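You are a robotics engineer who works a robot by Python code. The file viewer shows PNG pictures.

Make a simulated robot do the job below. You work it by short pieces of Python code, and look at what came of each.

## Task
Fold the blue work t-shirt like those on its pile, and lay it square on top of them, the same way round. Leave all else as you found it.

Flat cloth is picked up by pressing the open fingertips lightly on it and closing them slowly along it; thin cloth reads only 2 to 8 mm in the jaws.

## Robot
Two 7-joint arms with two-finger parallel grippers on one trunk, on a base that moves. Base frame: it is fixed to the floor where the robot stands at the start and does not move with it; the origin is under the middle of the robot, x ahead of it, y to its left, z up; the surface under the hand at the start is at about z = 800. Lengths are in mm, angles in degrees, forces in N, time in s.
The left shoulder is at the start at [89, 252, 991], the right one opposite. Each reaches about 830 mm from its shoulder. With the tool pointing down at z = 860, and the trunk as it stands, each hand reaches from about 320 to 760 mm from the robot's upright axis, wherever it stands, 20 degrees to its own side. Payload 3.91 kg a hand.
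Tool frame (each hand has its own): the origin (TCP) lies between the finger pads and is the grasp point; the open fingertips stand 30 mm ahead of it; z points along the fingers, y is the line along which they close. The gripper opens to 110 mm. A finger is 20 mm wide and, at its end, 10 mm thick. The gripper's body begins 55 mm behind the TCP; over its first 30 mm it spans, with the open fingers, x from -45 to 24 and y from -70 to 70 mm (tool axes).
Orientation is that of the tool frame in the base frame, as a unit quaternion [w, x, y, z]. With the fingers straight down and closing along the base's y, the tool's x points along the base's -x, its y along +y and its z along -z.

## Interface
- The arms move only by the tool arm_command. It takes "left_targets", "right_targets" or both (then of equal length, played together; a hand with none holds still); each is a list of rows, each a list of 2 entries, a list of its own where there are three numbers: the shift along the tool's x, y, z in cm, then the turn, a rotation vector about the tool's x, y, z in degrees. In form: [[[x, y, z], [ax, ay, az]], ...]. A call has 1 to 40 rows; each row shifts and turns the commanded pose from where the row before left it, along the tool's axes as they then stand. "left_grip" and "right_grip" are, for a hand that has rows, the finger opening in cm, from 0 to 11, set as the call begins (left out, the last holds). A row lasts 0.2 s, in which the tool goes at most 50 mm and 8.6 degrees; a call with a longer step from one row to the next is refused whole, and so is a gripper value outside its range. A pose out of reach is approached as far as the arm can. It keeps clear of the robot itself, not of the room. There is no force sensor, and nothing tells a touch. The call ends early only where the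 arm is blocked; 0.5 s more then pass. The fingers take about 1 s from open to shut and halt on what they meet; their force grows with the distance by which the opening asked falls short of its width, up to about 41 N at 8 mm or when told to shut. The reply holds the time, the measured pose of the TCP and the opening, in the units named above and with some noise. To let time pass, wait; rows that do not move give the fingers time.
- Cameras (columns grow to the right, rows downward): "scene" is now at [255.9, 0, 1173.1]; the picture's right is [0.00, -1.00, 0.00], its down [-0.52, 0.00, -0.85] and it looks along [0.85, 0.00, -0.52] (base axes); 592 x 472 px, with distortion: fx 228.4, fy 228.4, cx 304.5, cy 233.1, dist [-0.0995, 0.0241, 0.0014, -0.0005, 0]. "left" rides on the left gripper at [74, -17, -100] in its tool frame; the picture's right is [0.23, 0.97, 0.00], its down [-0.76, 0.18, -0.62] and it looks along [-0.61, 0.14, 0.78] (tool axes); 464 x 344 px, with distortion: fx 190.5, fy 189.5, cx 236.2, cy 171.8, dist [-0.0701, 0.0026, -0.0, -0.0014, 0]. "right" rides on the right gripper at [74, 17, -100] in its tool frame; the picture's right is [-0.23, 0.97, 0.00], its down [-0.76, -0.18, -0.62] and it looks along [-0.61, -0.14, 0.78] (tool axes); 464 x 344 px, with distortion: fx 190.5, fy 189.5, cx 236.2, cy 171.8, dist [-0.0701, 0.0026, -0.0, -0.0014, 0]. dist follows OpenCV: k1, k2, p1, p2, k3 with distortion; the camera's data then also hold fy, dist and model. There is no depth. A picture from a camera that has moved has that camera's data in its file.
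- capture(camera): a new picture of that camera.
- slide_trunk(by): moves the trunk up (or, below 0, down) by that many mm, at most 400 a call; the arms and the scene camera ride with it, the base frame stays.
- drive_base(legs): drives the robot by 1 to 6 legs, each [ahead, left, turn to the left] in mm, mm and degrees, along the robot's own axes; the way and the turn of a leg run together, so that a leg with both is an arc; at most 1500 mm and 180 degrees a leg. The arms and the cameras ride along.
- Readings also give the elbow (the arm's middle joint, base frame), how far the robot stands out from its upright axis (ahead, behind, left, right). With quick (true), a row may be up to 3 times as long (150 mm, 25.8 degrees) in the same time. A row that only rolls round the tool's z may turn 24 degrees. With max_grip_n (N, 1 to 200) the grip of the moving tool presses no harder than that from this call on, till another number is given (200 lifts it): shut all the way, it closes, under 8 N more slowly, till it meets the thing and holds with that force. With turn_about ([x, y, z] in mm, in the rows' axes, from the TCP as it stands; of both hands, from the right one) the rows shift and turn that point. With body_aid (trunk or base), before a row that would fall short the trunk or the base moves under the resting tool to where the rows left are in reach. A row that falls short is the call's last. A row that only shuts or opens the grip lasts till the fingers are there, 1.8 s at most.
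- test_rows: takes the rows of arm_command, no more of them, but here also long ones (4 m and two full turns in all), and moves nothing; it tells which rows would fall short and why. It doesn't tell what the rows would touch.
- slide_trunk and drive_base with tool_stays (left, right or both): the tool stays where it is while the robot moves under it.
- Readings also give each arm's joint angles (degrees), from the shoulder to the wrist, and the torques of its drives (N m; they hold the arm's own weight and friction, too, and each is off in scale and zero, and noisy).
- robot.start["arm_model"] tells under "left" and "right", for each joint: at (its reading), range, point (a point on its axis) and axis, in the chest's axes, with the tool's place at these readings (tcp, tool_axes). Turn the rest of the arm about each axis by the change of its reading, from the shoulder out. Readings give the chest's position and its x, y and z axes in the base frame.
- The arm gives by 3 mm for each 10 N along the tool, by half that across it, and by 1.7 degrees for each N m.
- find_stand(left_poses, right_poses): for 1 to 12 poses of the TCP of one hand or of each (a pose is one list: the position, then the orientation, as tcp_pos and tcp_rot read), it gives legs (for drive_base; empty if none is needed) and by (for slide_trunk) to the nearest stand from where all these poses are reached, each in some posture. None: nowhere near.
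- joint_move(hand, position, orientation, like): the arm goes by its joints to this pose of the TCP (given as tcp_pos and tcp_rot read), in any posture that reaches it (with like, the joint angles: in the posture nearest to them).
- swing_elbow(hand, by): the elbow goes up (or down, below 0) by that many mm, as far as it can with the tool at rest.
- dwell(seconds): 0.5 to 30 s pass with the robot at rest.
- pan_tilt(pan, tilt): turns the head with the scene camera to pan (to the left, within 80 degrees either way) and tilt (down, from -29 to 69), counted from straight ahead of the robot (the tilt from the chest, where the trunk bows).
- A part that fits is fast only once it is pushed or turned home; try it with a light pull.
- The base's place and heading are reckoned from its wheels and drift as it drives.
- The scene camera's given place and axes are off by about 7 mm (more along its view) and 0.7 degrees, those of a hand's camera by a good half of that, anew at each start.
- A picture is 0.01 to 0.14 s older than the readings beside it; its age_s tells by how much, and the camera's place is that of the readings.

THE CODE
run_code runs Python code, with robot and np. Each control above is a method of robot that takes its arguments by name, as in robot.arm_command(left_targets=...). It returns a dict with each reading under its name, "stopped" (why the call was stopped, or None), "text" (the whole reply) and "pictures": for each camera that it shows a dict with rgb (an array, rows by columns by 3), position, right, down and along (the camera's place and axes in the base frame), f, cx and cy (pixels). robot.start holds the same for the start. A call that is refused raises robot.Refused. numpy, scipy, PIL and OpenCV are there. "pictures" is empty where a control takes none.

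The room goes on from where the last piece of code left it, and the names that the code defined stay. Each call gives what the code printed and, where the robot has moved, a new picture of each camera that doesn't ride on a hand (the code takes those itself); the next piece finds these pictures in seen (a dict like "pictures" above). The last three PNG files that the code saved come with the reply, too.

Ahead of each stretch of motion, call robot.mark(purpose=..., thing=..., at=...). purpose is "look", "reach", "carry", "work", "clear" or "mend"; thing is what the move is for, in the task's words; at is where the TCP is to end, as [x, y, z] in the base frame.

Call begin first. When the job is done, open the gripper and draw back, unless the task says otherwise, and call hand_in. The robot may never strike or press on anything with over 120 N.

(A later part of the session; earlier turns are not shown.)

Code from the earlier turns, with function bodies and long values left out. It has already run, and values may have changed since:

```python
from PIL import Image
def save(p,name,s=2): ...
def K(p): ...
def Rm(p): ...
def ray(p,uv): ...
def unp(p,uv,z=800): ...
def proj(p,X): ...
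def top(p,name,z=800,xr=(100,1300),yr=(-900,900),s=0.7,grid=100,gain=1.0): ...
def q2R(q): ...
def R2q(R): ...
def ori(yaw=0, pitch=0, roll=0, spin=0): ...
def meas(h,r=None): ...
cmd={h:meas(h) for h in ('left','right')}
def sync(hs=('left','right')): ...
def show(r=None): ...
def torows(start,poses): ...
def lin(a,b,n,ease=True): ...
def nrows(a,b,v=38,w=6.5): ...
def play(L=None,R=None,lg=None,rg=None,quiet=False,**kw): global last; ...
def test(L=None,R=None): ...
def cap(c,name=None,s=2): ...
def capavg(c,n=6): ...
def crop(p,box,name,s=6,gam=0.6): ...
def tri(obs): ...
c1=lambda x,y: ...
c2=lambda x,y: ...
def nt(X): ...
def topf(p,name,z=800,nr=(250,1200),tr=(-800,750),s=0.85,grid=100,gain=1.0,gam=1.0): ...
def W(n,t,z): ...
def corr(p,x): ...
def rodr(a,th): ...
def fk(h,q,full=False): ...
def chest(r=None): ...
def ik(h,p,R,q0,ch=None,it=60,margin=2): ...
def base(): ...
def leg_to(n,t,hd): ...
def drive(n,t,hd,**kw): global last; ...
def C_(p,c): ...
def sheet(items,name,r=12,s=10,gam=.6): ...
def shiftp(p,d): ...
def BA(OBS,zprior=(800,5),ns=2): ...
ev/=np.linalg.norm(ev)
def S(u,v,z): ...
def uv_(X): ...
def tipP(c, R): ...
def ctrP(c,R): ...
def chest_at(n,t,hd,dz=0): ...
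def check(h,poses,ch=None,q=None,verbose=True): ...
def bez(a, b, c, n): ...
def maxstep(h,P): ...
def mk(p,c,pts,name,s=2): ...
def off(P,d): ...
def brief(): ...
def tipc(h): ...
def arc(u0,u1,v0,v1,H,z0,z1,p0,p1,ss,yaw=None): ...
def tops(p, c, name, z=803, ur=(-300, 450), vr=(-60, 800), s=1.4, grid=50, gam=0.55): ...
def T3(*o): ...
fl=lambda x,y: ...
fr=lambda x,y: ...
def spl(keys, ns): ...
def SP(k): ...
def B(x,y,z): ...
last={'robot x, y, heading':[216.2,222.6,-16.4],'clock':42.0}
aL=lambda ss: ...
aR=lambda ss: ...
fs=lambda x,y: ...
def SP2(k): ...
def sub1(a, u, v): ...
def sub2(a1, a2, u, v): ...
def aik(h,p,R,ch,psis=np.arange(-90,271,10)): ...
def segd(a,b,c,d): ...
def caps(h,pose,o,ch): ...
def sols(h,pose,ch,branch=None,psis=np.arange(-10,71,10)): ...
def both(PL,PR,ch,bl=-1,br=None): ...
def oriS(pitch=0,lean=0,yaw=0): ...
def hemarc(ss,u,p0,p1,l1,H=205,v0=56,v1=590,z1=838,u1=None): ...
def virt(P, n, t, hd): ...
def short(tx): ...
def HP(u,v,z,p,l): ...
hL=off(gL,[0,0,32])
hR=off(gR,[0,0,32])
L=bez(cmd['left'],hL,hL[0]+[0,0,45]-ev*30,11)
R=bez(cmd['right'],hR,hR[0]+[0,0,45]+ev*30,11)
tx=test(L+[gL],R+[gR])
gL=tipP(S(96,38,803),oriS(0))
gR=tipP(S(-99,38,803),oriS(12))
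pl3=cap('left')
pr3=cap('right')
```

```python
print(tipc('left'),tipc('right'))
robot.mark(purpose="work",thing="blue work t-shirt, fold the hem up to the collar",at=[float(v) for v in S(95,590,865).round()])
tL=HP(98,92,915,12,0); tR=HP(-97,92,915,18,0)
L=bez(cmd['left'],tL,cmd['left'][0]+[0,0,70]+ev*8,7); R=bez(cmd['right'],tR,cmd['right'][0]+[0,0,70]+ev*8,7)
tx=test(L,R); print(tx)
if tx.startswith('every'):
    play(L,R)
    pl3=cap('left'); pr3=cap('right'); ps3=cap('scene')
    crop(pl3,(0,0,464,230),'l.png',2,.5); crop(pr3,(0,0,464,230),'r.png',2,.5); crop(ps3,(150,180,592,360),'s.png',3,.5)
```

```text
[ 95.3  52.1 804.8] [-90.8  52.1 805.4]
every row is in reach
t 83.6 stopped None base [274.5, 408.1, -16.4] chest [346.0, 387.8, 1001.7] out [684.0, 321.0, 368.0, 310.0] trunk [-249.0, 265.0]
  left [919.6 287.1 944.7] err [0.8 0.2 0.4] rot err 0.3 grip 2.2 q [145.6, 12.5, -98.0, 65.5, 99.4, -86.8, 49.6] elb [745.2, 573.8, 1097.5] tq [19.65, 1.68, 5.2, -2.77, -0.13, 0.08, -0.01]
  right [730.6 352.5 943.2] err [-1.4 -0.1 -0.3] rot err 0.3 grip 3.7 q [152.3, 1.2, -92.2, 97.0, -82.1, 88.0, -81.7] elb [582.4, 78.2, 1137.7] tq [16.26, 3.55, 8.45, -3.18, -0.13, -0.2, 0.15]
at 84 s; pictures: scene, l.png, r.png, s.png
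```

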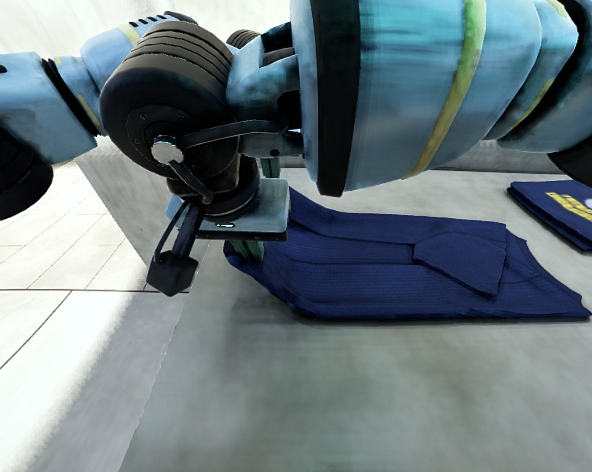

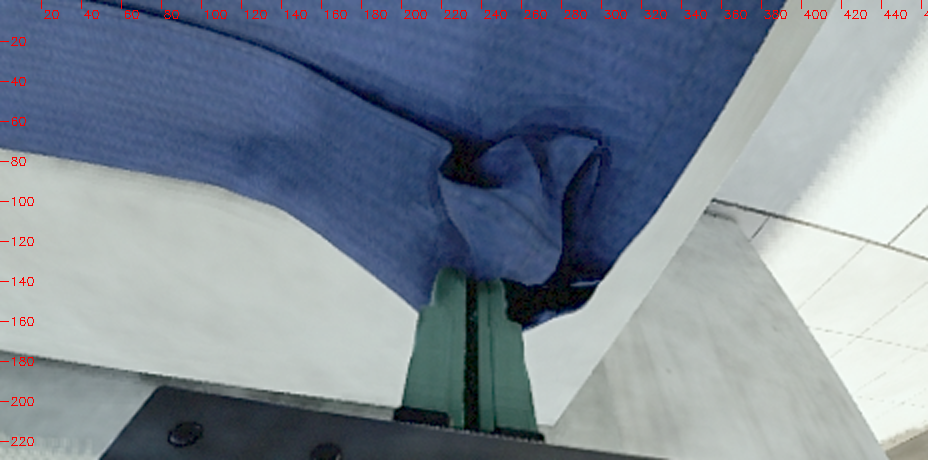

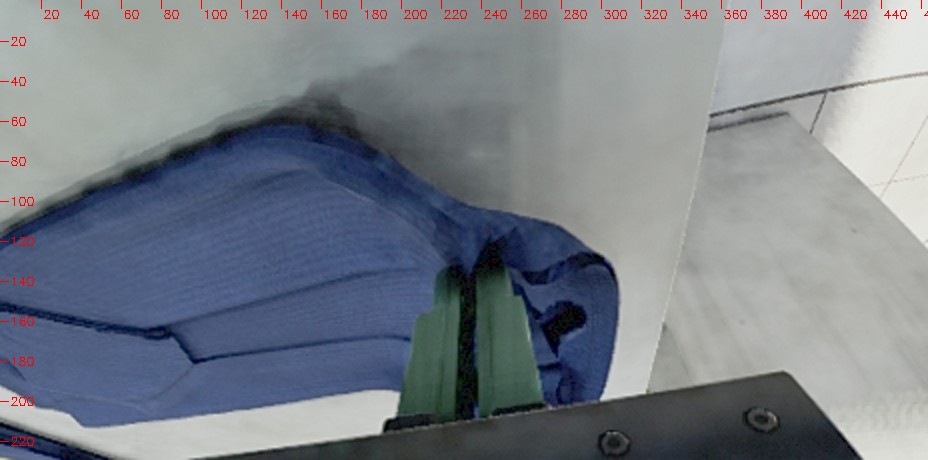

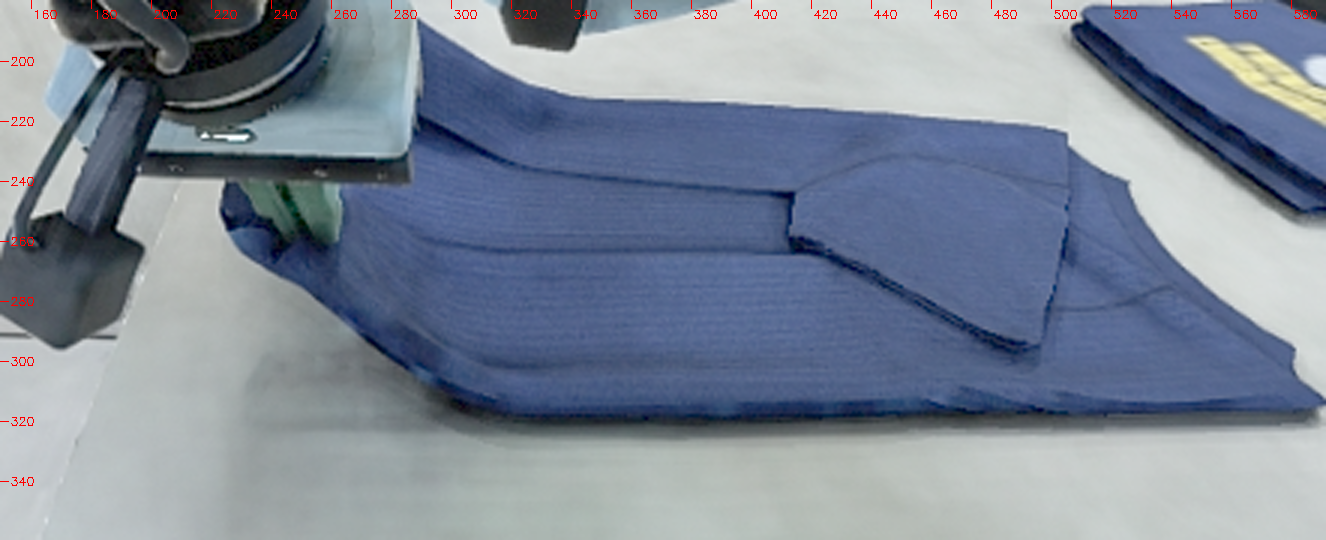

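```python
Bs=(145-21,470-458,-16.4)
tL=HP(98,120,960,15,0); tR=HP(-97,120,960,20,0)
for pl1,ll,lr in ((15,20,45),(20,30,45),(25,35,55),(30,40,55)):
    Ls=[tL,virt(HP(98,592,838,pl1,ll),*Bs)]; Rs=[tR,virt(HP(-97,592,838,15,lr),*Bs)]
    Lp=lin(cmd['left'],Ls[0],3)+lin(Ls[0],Ls[1],9); Rp=lin(cmd['right'],Rs[0],3)+lin(Rs[0],Rs[1],9)
    print(pl1,ll,lr,test(Lp,Rp)[:300])
```

```text
15 20 45 every row is in reach
20 30 45 every row is in reach
25 35 55 every row is in reach
30 40 55 every row is in reach
at 84 s; pictures: scene
```

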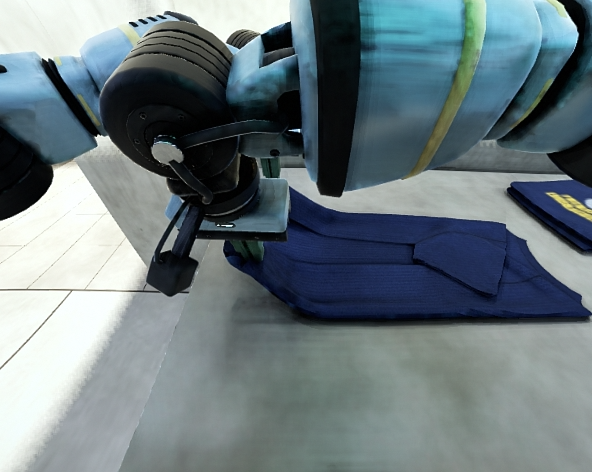

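```python
tL=HP(98,122,962,15,8); tR=HP(-97,122,962,20,12)
play(lin(cmd['left'],tL,4),lin(cmd['right'],tR,4),quiet=True); brief()
if last['left_grip_width']>1.2 and last['right_grip_width']>1.2:
    b=base(); tgt=nt(np.array([b[0],b[1],0])+ev*435)[0]
    drive(tgt[0],tgt[1],b[2]); sync()
print(tipc('left'),tipc('right'))
pl3=cap('left'); pr3=cap('right'); ps3=cap('scene')
crop(pl3,(0,0,464,230),'l.png',2,.5); crop(pr3,(0,0,464,230),'r.png',2,.5); crop(ps3,(0,130,442,360),'s.png',3,.5)
```

```text
t 85.2 | left z 989.1 err [ 0.7  0.8 -1.6] grip 2.2 tq [18.79, 2.83, 4.74, -3.78, -0.39, 0.0] | right z 990.2 err [-2.5 -0.   0.6] grip 3.6 tq [16.99, 2.16, 7.96, -3.19, -0.21, -0.25]
leg [-22.5, -434.4, 0.0] took 4.799999999999997 base nt [[127.8  25.7   0. ]] -16.5
t 90.0 stopped None base [129.8, -12.3, -16.5] chest [197.3, -31.7, 1001.3] out [677.0, 321.0, 313.0, 357.0] trunk [-249.0, 265.0]
  left [ 760.4 -159.7  990.2] err [-0.7  6.8 -0.5] rot err 0.2 grip 2.2 q [150.9, 2.4, -100.0, 56.2, 98.6, -93.1, 49.7] elb [572.2, 105.6, 1121.8] tq [19.4, 3.79, 4.59, -2.9, -0.28, 0.06, 0.01]
  right [568.8 -98.5 989.2] err [-5.6  4.1 -0.4] rot err 0.3 grip 3.6 q [153.7, 14.1, -86.6, 107.6, -82.8, 82.0, -83.2] elb [406.7, -409.9, 1142.8] tq [16.9, 2.26, 8.05, -3.06, -0.27, -0.26, 0.22]
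[ 98.1 561.6 961.5] [-100.6  565.5  961.6]
at 90 s; pictures: scene, l.png, r.png, s.png
```

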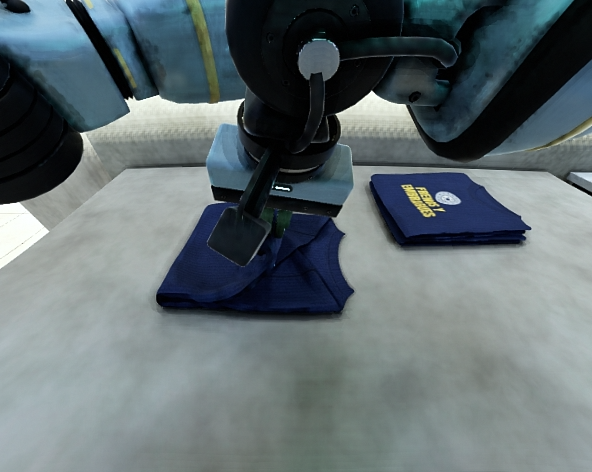

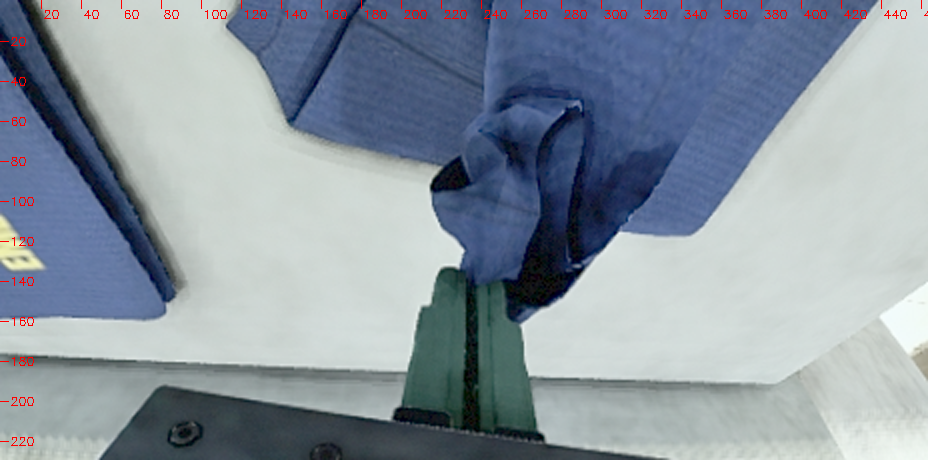

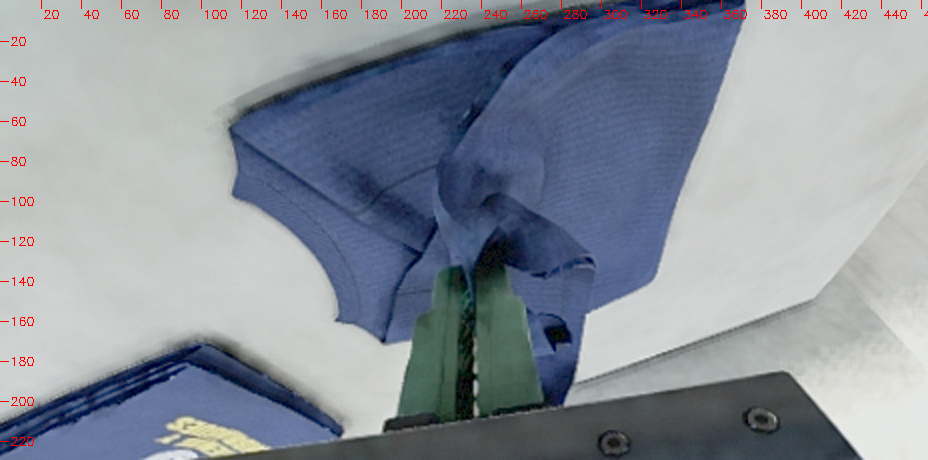

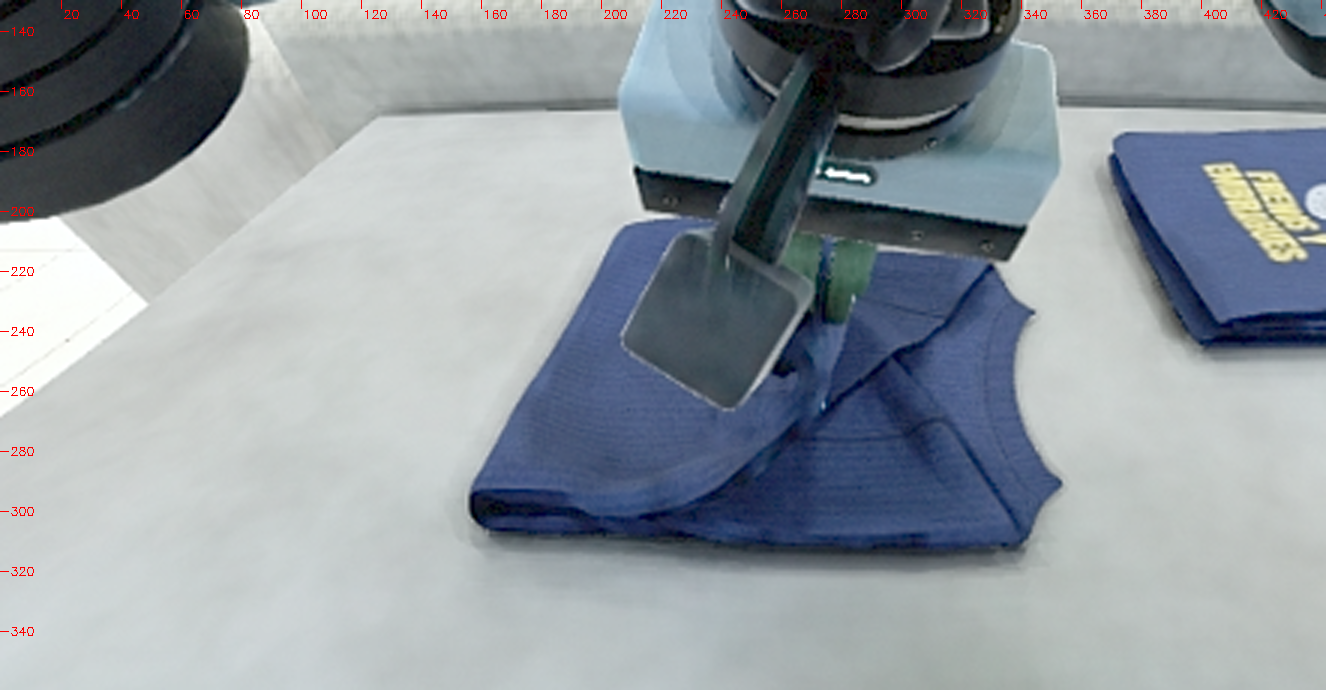

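```python
ps3=capavg('scene',2); sc=C_(ps3,'scene'); lc=C_(pl3,'left'); rc=C_(pr3,'right')
fs=lambda x,y:(x/3-.5,130+y/3-.5); f2=lambda x,y:(x/2-.5,y/2-.5)
print('collar N',T3((sc,fs(1062,486)),(rc,f2(232,194))))
print('collar F',T3((sc,fs(1035,312)),(rc,f2(336,321)),(lc,f2(226,27))))
print('sh N',T3((sc,fs(1022,545)),(rc,f2(230,126))))
print('sh F',T3((sc,fs(992,262)),(rc,f2(385,343)),(lc,f2(291,123))))
print('fold F',T3((sc,fs(620,228)),(rc,f2(656,279)),(lc,f2(700,232))))
print('fold N',uv_(unp(sc,fs(469,503),813)),uv_(unp(sc,fs(490,531),801)))
print('hem near corner',uv_(ray(rc,f2(592,262))[0]*150+rc['position']))
tops(ps3,'scene','t.png',813,(-200,420),(250,1250),1.25)
```

```text
collar N (array([-78.8, 696.6, 802.3]), [0.6, 0.6])
collar F (array([ 74.8, 693.2, 803.3]), [1.1, 2.1, 2.1])
sh N (array([-120.4,  669.7,  806.3]), [0.2, 0.2])
sh F (array([118.2, 660.1, 815.4]), [1.8, 3.0, 2.0])
fold F (array([129.2, 354.3, 831.9]), [2.0, 2.1, 0.6])
fold N [[-117.6  349.1  813. ]] [[-127.9  362.3  801. ]]
hem near corner [[-95.2 519.4 964. ]]
at 90 s; pictures: t.png
```

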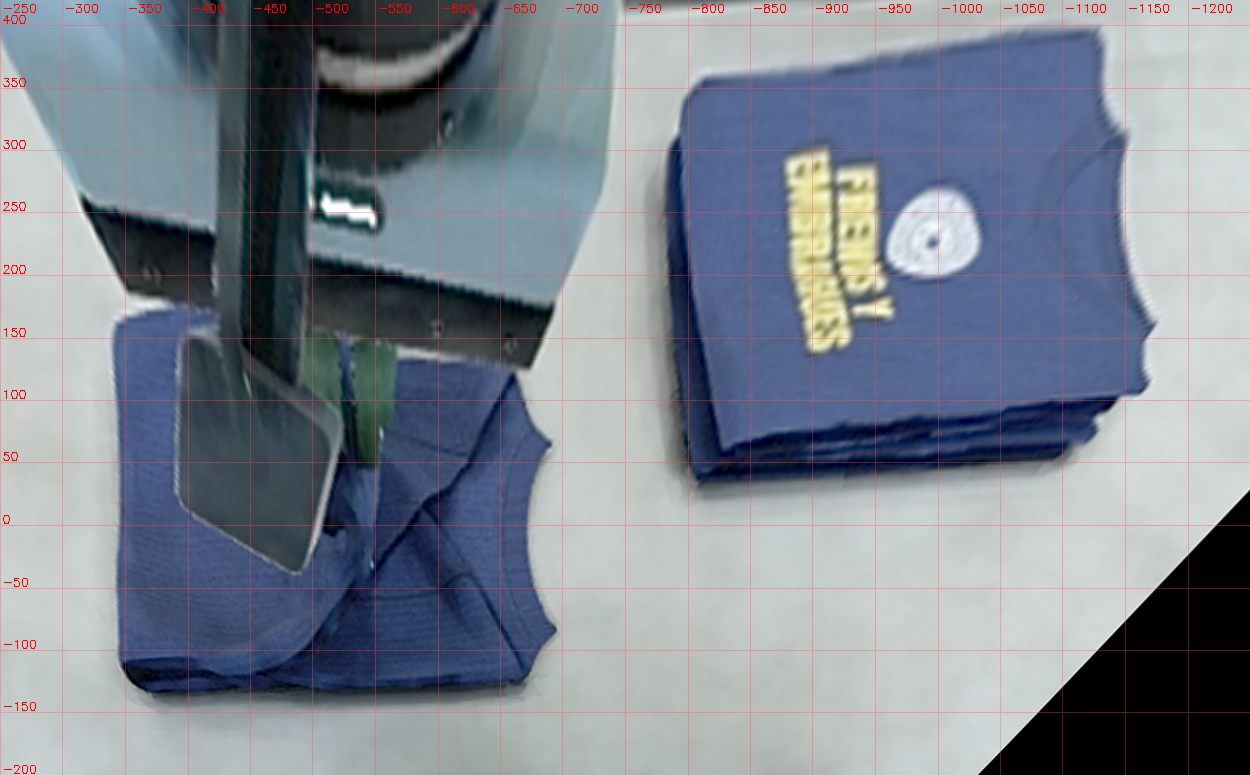

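```python
for pl1,ll,lr in ((18,42,58),(20,38,55),(25,35,55),(20,30,50)):
    eL=HP(99,610,846,pl1,ll); eR=HP(-100,610,843,12,lr)
    L=bez(cmd['left'],eL,HP(98,600,905,pl1,ll*.6)[0],10); R=bez(cmd['right'],eR,HP(-100,602,905,15,lr*.6)[0],10)
    tx=test(L,R); print(pl1,ll,lr,maxstep('right',R),tx[:150])
    if tx.startswith('every'): break
if tx.startswith('every'):
    play(L,R)
    pl3=cap('left'); pr3=cap('right'); ps3=cap('scene')
    crop(pl3,(0,0,464,230),'l.png',2,.5); crop(pr3,(0,0,464,230),'r.png',2,.5); crop(ps3,(130,170,400,340),'s.png',4,.5)
```

```text
18 42 58 (np.float64(1.9), np.float64(6.3)) left hand would fall short: row 5, 6, 7, 8, 9, 10 (row 5: the arm would meet the robot's body; short by 16.0 mm and 4.0 degrees; no clear posture reac
20 38 55 (np.float64(1.9), np.float64(5.9)) left hand would fall short: row 6, 7, 8, 9, 10 (row 6: the arm would meet the robot's body; short by 9.0 mm and 2.0 degrees; no clear posture reaches 
25 35 55 (np.float64(1.9), np.float64(5.9)) left hand would fall short: row 8, 9, 10 (row 8: the arm would meet the robot's body; short by 14.0 mm and 3.0 degrees; no clear posture reaches the l
20 30 50 (np.float64(1.8), np.float64(5.3)) left hand would fall short: row 8, 9, 10 (row 8: the arm would meet the robot's body; short by 7.0 mm and 1.0 degrees; no clear posture reaches the la
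at 90 s; pictures: scene
```

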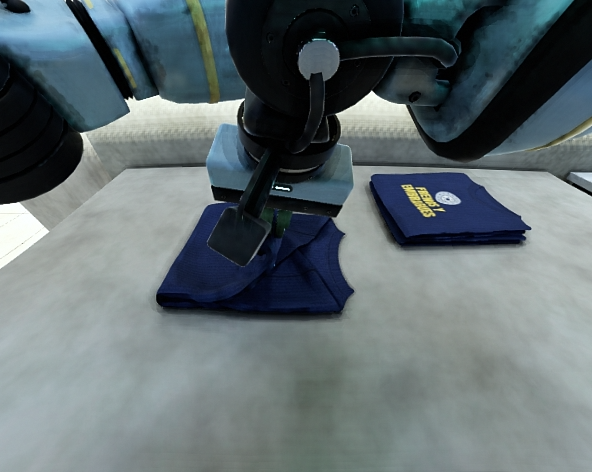

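```python
for st in ((190,25,-16.5),(190,-25,-16.5),(190,-60,-16.5)):
  for pl1,ll,lr in ((15,45,58),(18,38,55),(20,30,50)):
    eL=HP(99,610,846,pl1,ll); eR=HP(-100,610,843,12,lr)
    a=virt(cmd['left'],*st); b_=virt(cmd['right'],*st)
    tx=test(lin(cmd['left'],a,3)+lin(a,virt(eL,*st),8),lin(cmd['right'],b_,3)+lin(b_,virt(eR,*st),8)); print(st,pl1,ll,lr,tx[:150])
```

```text
(190, 25, -16.5) 15 45 58 left hand would fall short: row 8, 9, 10, 11 (row 8: the arm would meet the robot's body; short by 6.0 mm and 1.0 degrees; no clear posture reaches th
(190, 25, -16.5) 18 38 55 left hand would fall short: row 9, 11 (row 9: the arm would meet the robot's body; short by 9.0 mm and 2.0 degrees; no clear posture reaches the last 
(190, 25, -16.5) 20 30 50 every row is in reach
(190, -25, -16.5) 15 45 58 left hand would fall short: row 10 (row 10: the arm would meet the robot's body; short by 6.0 mm and 2.0 degrees; the last pose is in reach with the t
(190, -25, -16.5) 18 38 55 every row is in reach
(190, -25, -16.5) 20 30 50 every row is in reach
(190, -60, -16.5) 15 45 58 every row is in reach
(190, -60, -16.5) 18 38 55 every row is in reach
(190, -60, -16.5) 20 30 50 every row is in reach
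at 90 s; pictures: scene
```

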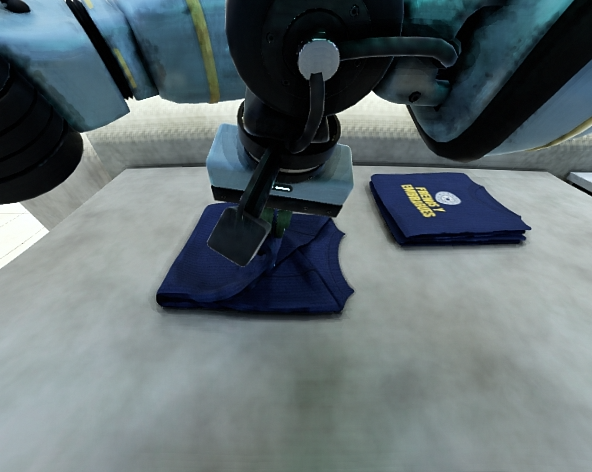

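```python
for pl1,ll,lr in ((20,25,55),(18,22,55),(18,18,50),(15,12,50)):
    eL=HP(99,608,848,pl1,ll); eR=HP(-100,610,844,12,lr)
    L=bez(cmd['left'],eL,HP(98,598,905,pl1,ll*.6)[0],10); R=bez(cmd['right'],eR,HP(-100,602,905,15,lr*.6)[0],10)
    tx=test(L,R); print(pl1,ll,lr,maxstep('right',R),tx[:150])
    if tx.startswith('every'): break
if tx.startswith('every'):
    play(L,R)
    pl3=cap('left'); pr3=cap('right'); ps3=cap('scene')
    crop(pl3,(0,0,464,230),'l.png',2,.5); crop(pr3,(0,0,464,230),'r.png',2,.5); crop(ps3,(130,170,400,340),'s.png',4,.5)
```

```text
20 25 55 (np.float64(1.9), np.float64(5.9)) every row is in reach
t 93.1 stopped None base [129.8, -12.5, -16.5] chest [196.8, -33.0, 1001.1] out [670.0, 321.0, 317.0, 541.0] trunk [-249.0, 265.0]
  left [ 741.3 -212.1  871.9] err [-0.2 -0.9 -1.6] rot err 0.1 grip 2.2 q [133.8, -11.4, -94.6, 50.0, 69.8, -101.2, 59.4] elb [563.3, 26.1, 1028.5] tq [19.16, 2.07, 4.38, -2.17, -0.63, -0.15, -0.02]
  right [ 554.2 -161.9  863.2] err [-0.3 -1.7  2.4] rot err 0.5 grip 3.5 q [119.1, 47.0, -86.0, 126.8, -95.8, 35.9, -103.4] elb [314.7, -561.3, 959.6] tq [15.85, 0.38, 7.7, 0.65, 0.15, -0.94, 0.25]
at 93 s; pictures: scene, l.png, r.png, s.png
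```

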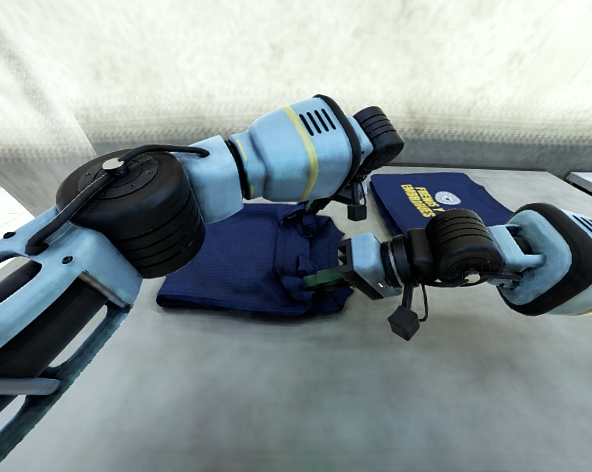

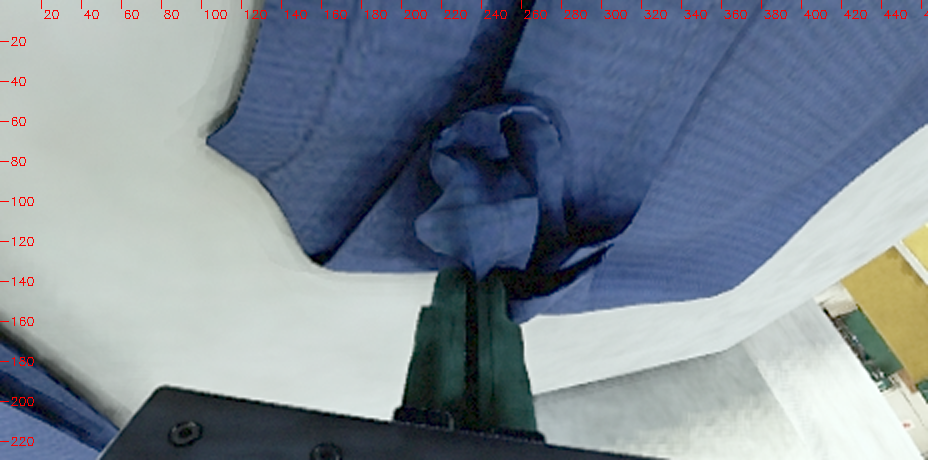

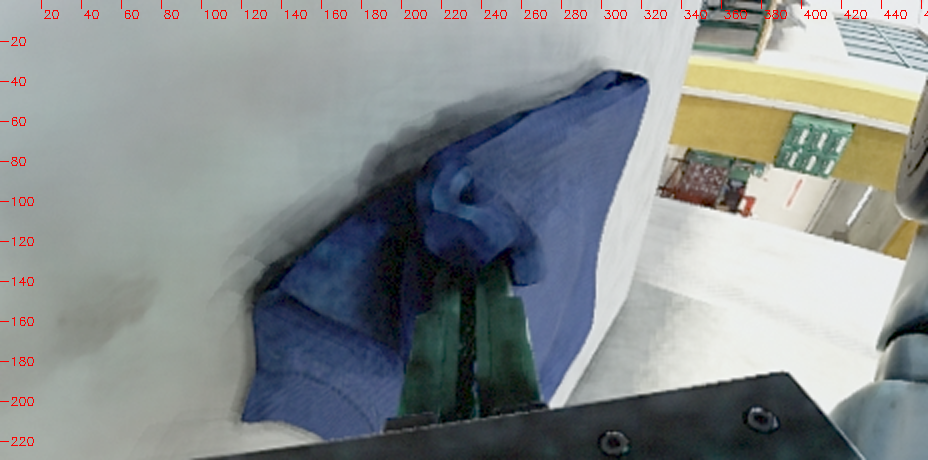

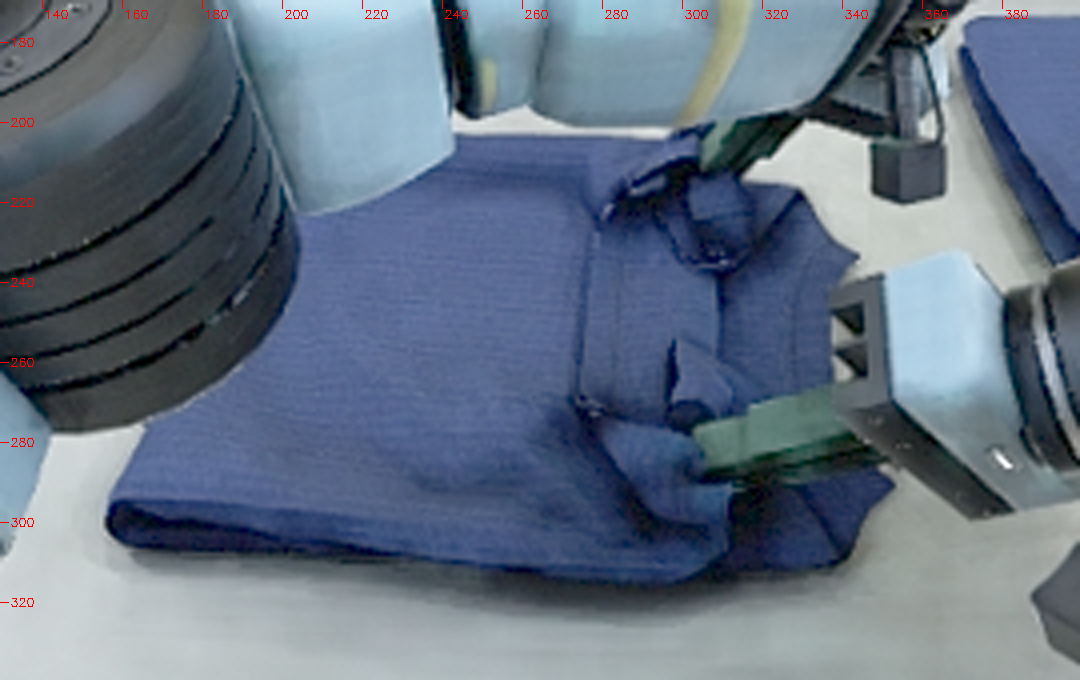

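```python
sc=C_(ps3,'scene'); lc=C_(pl3,'left'); rc=C_(pr3,'right')
fs=lambda x,y:(130+x/4-.5,170+y/4-.5)
for z in (810,820,830): print(z,uv_(unp(sc,[fs(680,582),fs(560,575),fs(400,562),fs(850,560),fs(580,400),fs(590,235),fs(718,310),fs(500,135),fs(660,138)],z))[:,:2].tolist())
print('lip corner N',T3((sc,fs(580,400)),(rc,f2(540,283))))
print('lip corner F',T3((sc,fs(605,215)),(lc,f2(612,238))))
print(uv_(pr3['position']),uv_(pl3['position']),uv_(ps3['position']))
b_=tops(pr3,'right',None,815,(-220,50),(320,720),2.6,25); Image.fromarray(b_).save('t2.png')
a=tops(pl3,'left',None,820,(-50,200),(320,720),2.6,25); Image.fromarray(a).save('t1.png')
```

```text
810 [[-131.9, 603.6], [-131.5, 554.6], [-129.9, 487.3], [-119.1, 673.1], [-40.6, 550.0], [79.4, 538.5], [22.8, 613.8], [176.9, 465.0], [177.9, 570.9]]
820 [[-137.2, 604.1], [-136.8, 556.5], [-135.2, 491.1], [-124.8, 671.6], [-48.5, 552.1], [67.9, 540.8], [12.9, 614.0], [162.6, 469.5], [163.6, 572.3]]
830 [[-142.5, 604.6], [-142.1, 558.4], [-140.6, 495.0], [-130.4, 670.0], [-56.5, 554.1], [56.4, 543.2], [3.1, 614.2], [148.3, 474.0], [149.3, 573.7]]
lip corner N (array([-67. , 557.8, 846. ]), [1.9, 1.9])
lip corner F (array([ 72.4, 549.5, 835.9]), [3.7, 3.7])
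[[-189.4  707.6  916.2]] [[-10.4 679.  925.6]] [[-307.4  622.7 1155. ]]
at 93 s; pictures: t2.png, t1.png
```

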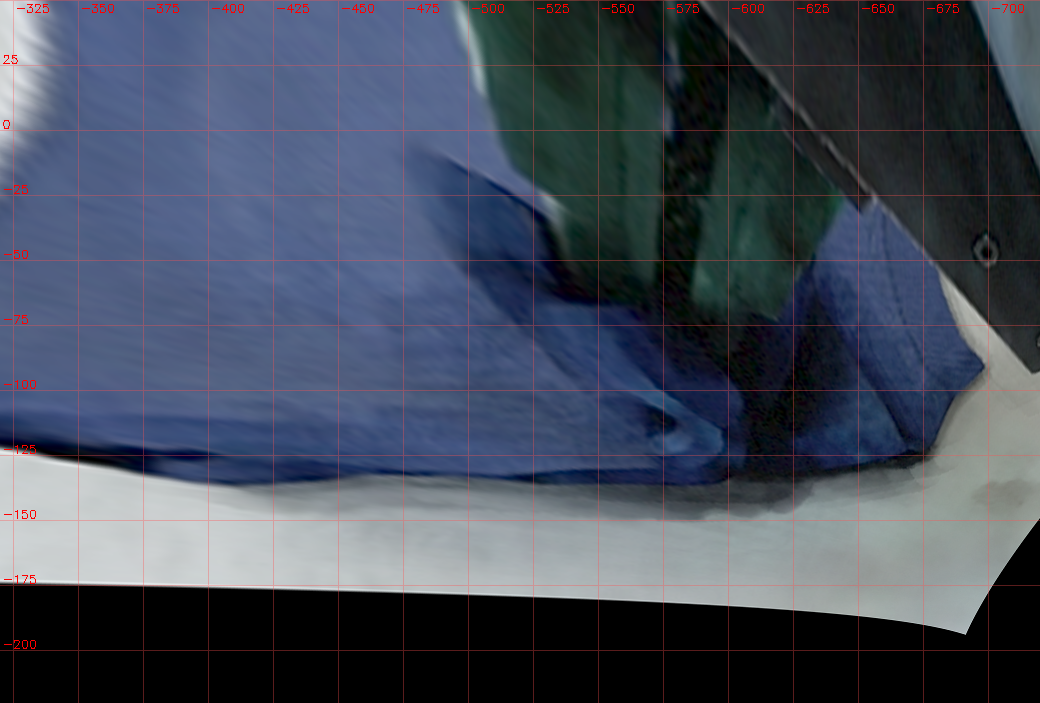

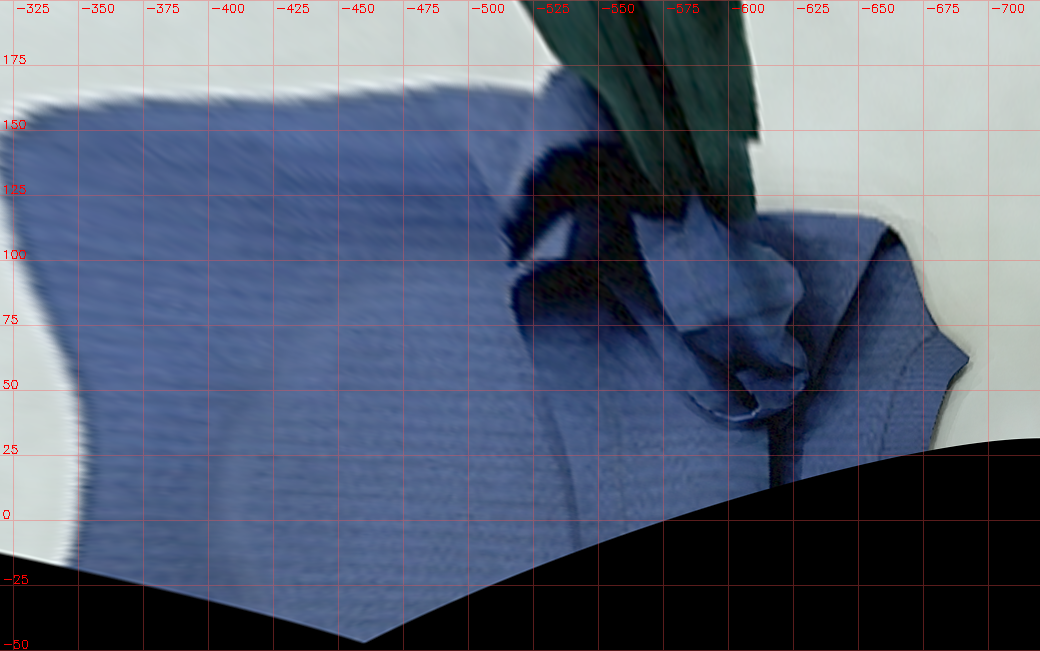

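```python
robot.mark(purpose="clear",thing="blue work t-shirt, hem",at=[float(v) for v in S(-80,510,925).round()])
def SK(k): return ctrP(S(k[0],k[1],k[2]),oriS(k[3],k[4]))
kL=[(99,608,848,20,25),(97,622,880,20,20),(92,575,915,15,0),(88,510,895,10,-15)]
kR=[(-100,610,844,12,55),(-100,636,868,12,48),(-92,590,915,15,20),(-82,510,895,15,-5)]
L=[cmd['left']]*2+[SK(k) for k in spl(kL,[3,5,5])]; R=[cmd['right']]*2+[SK(k) for k in spl(kR,[3,5,5])]
tx=test(L,R); print(maxstep('left',L),maxstep('right',R),tx[:300])
if tx.startswith('every'):
    play(L,R,3.0,3.0)
    pl3=cap('left'); pr3=cap('right'); ps3=capavg('scene',2)
    crop(pl3,(0,0,464,230),'l.png',2,.5); crop(pr3,(0,0,464,230),'r.png',2,.5); crop(ps3,(130,170,400,340),'s.png',4,.5)
```

```text
(np.float64(1.8), np.float64(4.7)) (np.float64(2.3), np.float64(6.4)) every row is in reach
t 97.4 stopped None base [129.8, -12.5, -16.5] chest [196.9, -33.3, 1001.0] out [682.0, 321.0, 425.0, 314.0] trunk [-249.0, 265.0]
  left [773.9 -98.5 923.1] err [-0.5 -1.3 -0.4] rot err 0.3 grip 30.2 q [122.7, 20.8, -62.3, 73.8, 81.5, -96.5, 46.0] elb [616.3, 207.6, 985.2] tq [20.12, 0.03, 5.58, 0.71, 0.0, 0.11, 0.05]
  right [612.  -45.1 924. ] err [ 2.2 -0.3  0.1] rot err 0.3 grip 30.5 q [150.3, -6.9, -95.3, 83.4, -79.9, 90.8, -87.4] elb [447.7, -298.0, 1116.9] tq [17.36, 4.68, 7.73, -2.37, -0.28, -0.16, 0.21]
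at 97 s; pictures: scene, l.png, r.png, s.png
```

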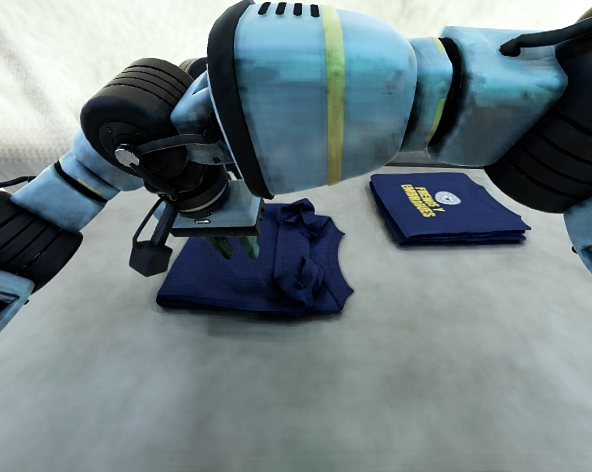

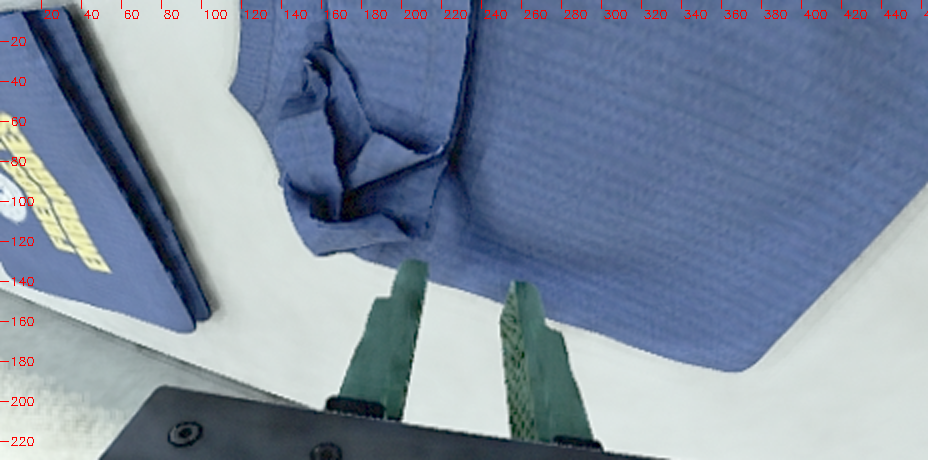

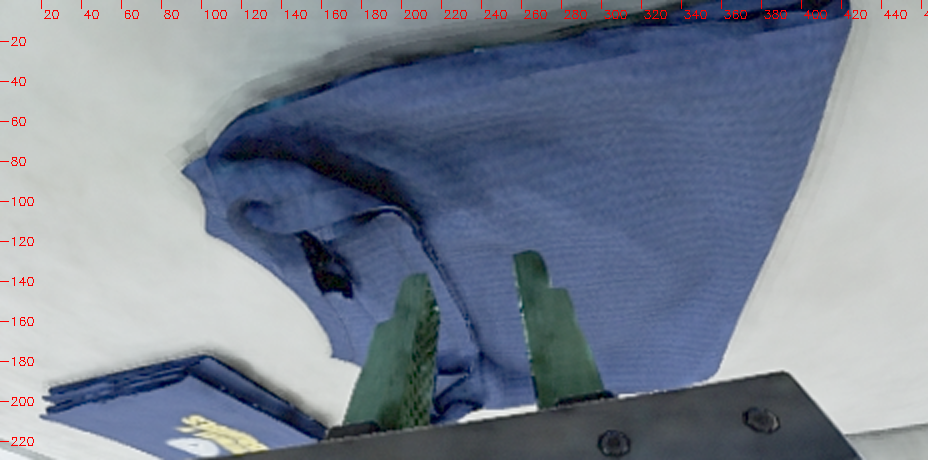

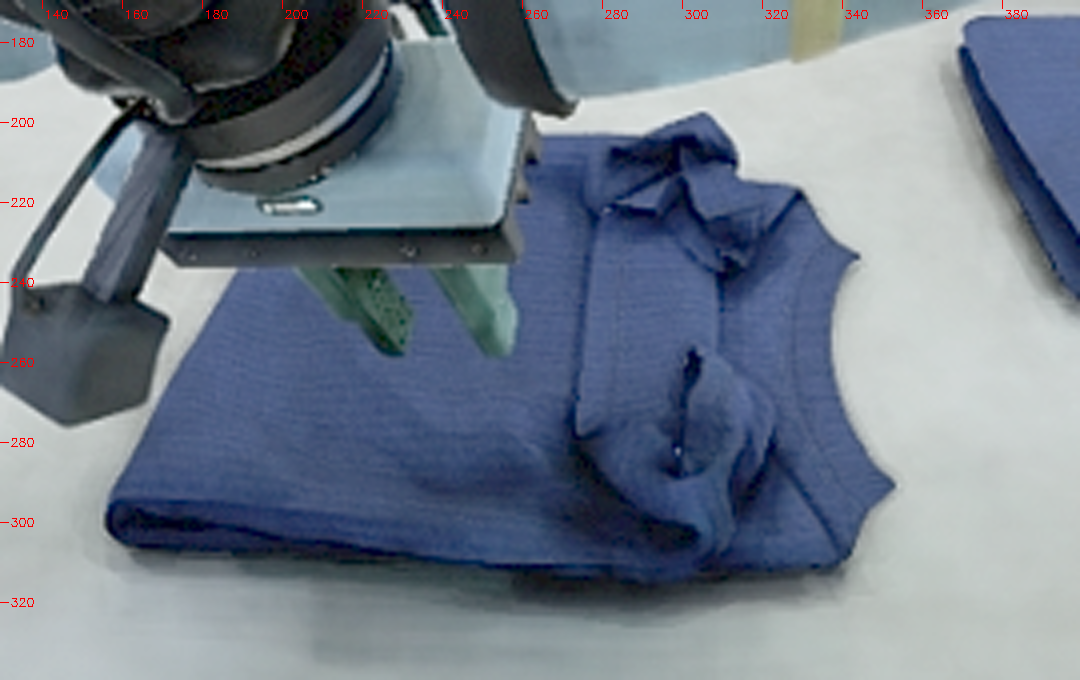

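```python
def SK2(k):
    R=oriS(k[3],k[4]); return ctrP(S(k[0],k[1],k[2]+10*abs(np.sin(np.radians(k[3])))+11*abs(np.sin(np.radians(k[4])))),R)
kL=[(88,510,890,10,-15),(86,505,850,8,-22),(86,512,819,8,-25),(86,560,821,8,-25),(88,615,832,10,-18),(92,660,824,12,-14),(94,700,818,14,-14),(94,708,885,14,-14)]
kR=[(-82,510,891,15,-5),(-86,505,850,15,-10),(-88,512,819,15,-12),(-88,560,821,15,-15),(-88,615,832,15,-10),(-90,660,822,15,0),(-92,700,817,15,8),(-92,708,885,15,8)]
ns=[3,3,3,4,3,3,3]
L=[SK2(k) for k in spl(kL,ns)]; R=[SK2(k) for k in spl(kR,ns)]
tx=test(L,R); print(maxstep('left',L),maxstep('right',R),tx[:400])
```

```text
(np.float64(3.3), np.float64(3.0)) (np.float64(3.3), np.float64(3.7)) every row is in reach
at 97 s; pictures: scene
```

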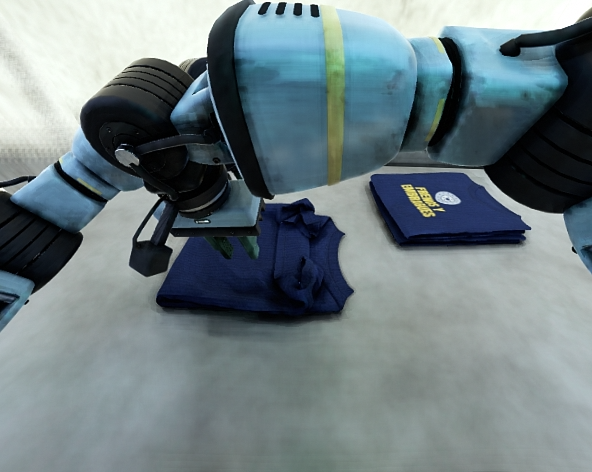

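```python
robot.mark(purpose="work",thing="blue work t-shirt, smooth the hem out",at=[float(v) for v in R[-4][0].round()])
play(L[:13],R[:13],0.2,0.2)
pl3=cap('left'); pr3=cap('right'); ps3=capavg('scene',2)
crop(pl3,(0,0,464,230),'l.png',2,.5); crop(pr3,(0,0,464,230),'r.png',2,.5); crop(ps3,(130,170,400,340),'s.png',4,.5)
```

```text
t 101.1 stopped None base [129.7, -12.6, -16.5] chest [197.4, -32.7, 1000.8] out [679.0, 321.0, 357.0, 328.0] trunk [-249.0, 265.0]
  left [ 740.5 -196.8  865.8] err [ 0.3 -1.9  0.6] rot err 0.3 grip 0.0 q [118.3, 9.1, -65.1, 68.6, 76.6, -88.5, 50.6] elb [605.9, 137.4, 951.9] tq [19.88, -0.35, 5.62, 1.96, 0.05, 0.28, -0.01]
  right [ 570.7 -140.7  865.8] err [ 0.5 -1.3  0.8] rot err 0.3 grip 0.0 q [142.7, 8.3, -96.2, 104.9, -88.5, 94.7, -80.5] elb [445.9, -386.3, 1076.4] tq [17.34, 2.62, 8.49, -0.99, -0.19, 0.02, 0.3]
at 101 s; pictures: scene, l.png, r.png, s.png
```

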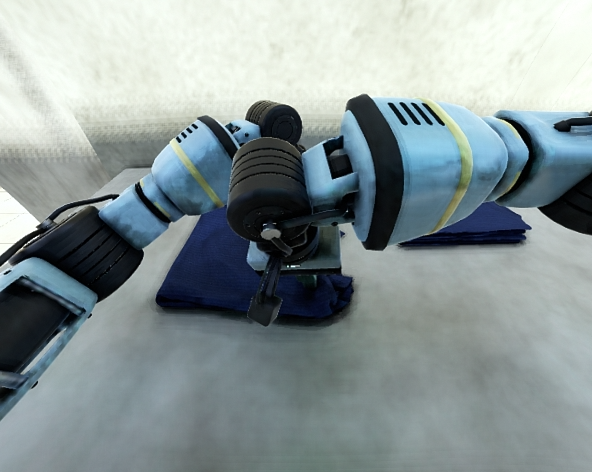

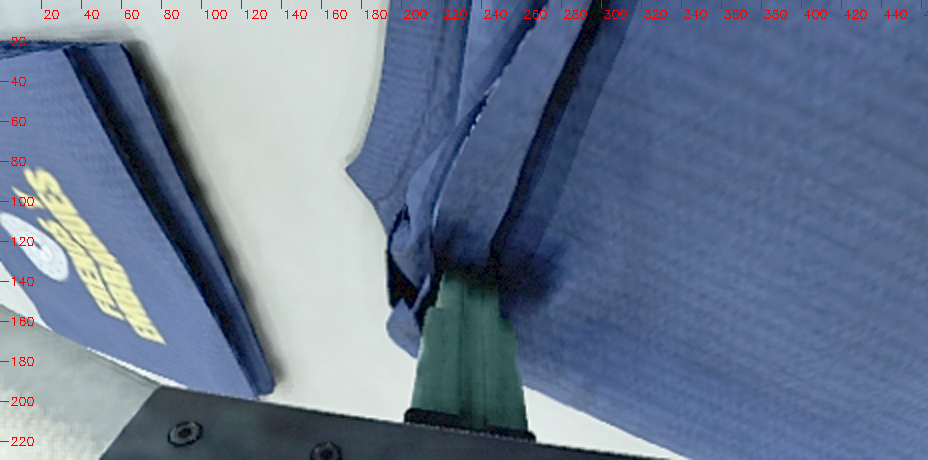

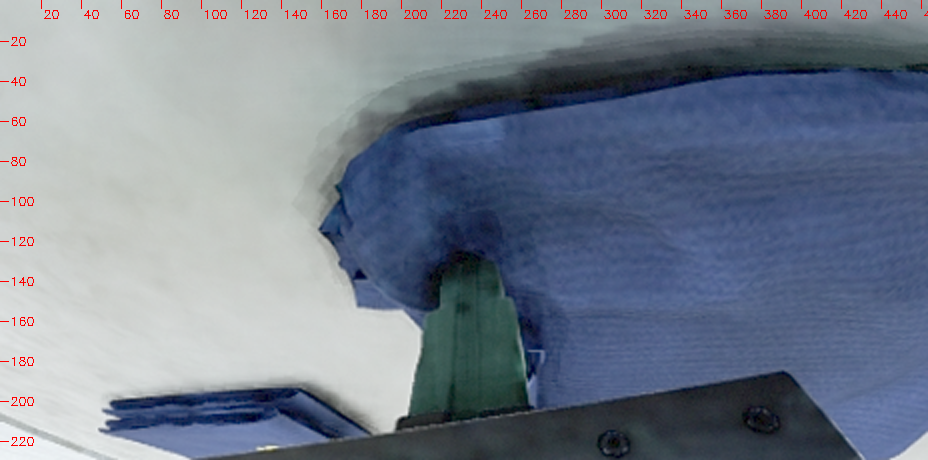

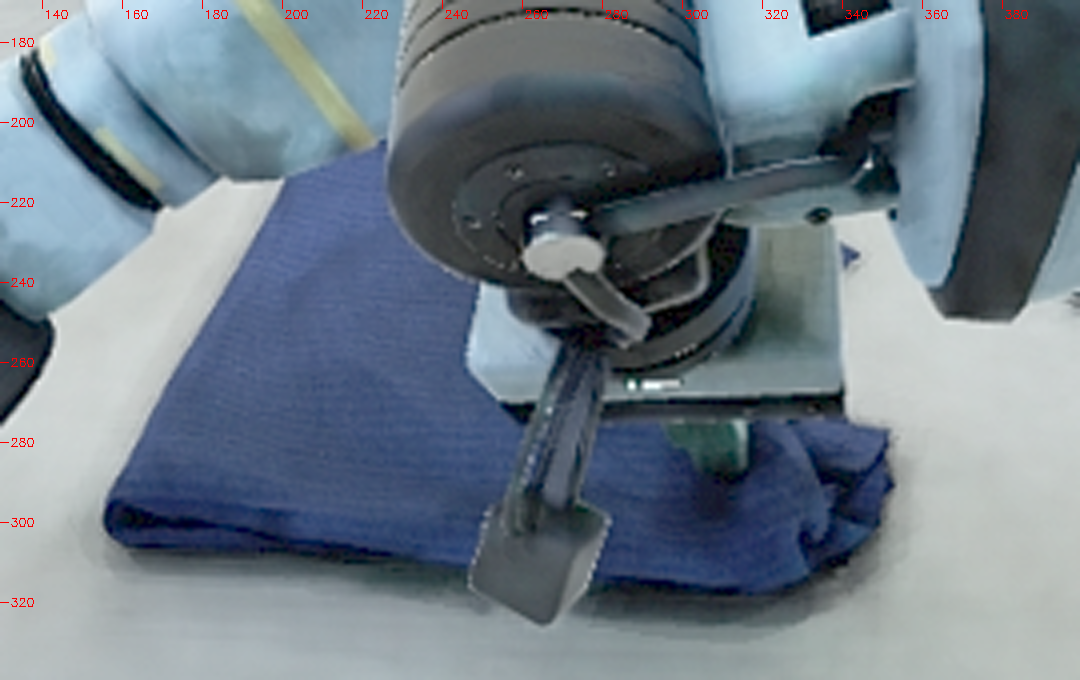

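```python
kL=[(88,615,832,10,-18),(90,640,822,11,-16),(92,670,817,12,-14),(94,705,815,14,-14),(94,712,885,14,-14)]
kR=[(-88,615,832,15,-10),(-88,640,826,15,-5),(-88,670,820,15,2),(-88,705,817,15,8),(-88,712,885,15,8)]
L=[SK2(k) for k in spl(kL,[2,2,2,3])]; R=[SK2(k) for k in spl(kR,[2,2,2,3])]
play(L,R)
pl3=cap('left'); pr3=cap('right'); ps3=capavg('scene',2)
crop(pl3,(150,0,464,230),'l.png',3,.5); crop(pr3,(150,0,464,230),'r.png',3,.5); crop(ps3,(130,170,400,340),'s.png',4,.5)
```

```text
t 103.6 stopped None base [129.7, -12.5, -16.5] chest [195.9, -32.0, 1005.7] out [671.0, 321.0, 315.0, 497.0] trunk [-249.0, 265.0]
  left [ 710.  -290.3  918.2] err [-1.  -0.7 -0.1] rot err 0.3 grip 0.0 q [126.4, -8.5, -66.5, 51.4, 72.3, -89.1, 52.1] elb [575.4, 43.3, 1008.2] tq [20.49, -0.53, 4.88, 1.3, 0.0, 0.21, 0.0]
  right [ 534.5 -241.1  920.5] err [-0.4 -1.3  2.7] rot err 0.3 grip 0.0 q [142.6, 38.0, -87.5, 123.4, -86.8, 85.1, -91.4] elb [350.7, -530.0, 1077.9] tq [16.17, -0.79, 7.68, -2.01, -0.17, -0.19, 0.14]
at 104 s; pictures: scene, l.png, r.png, s.png
```

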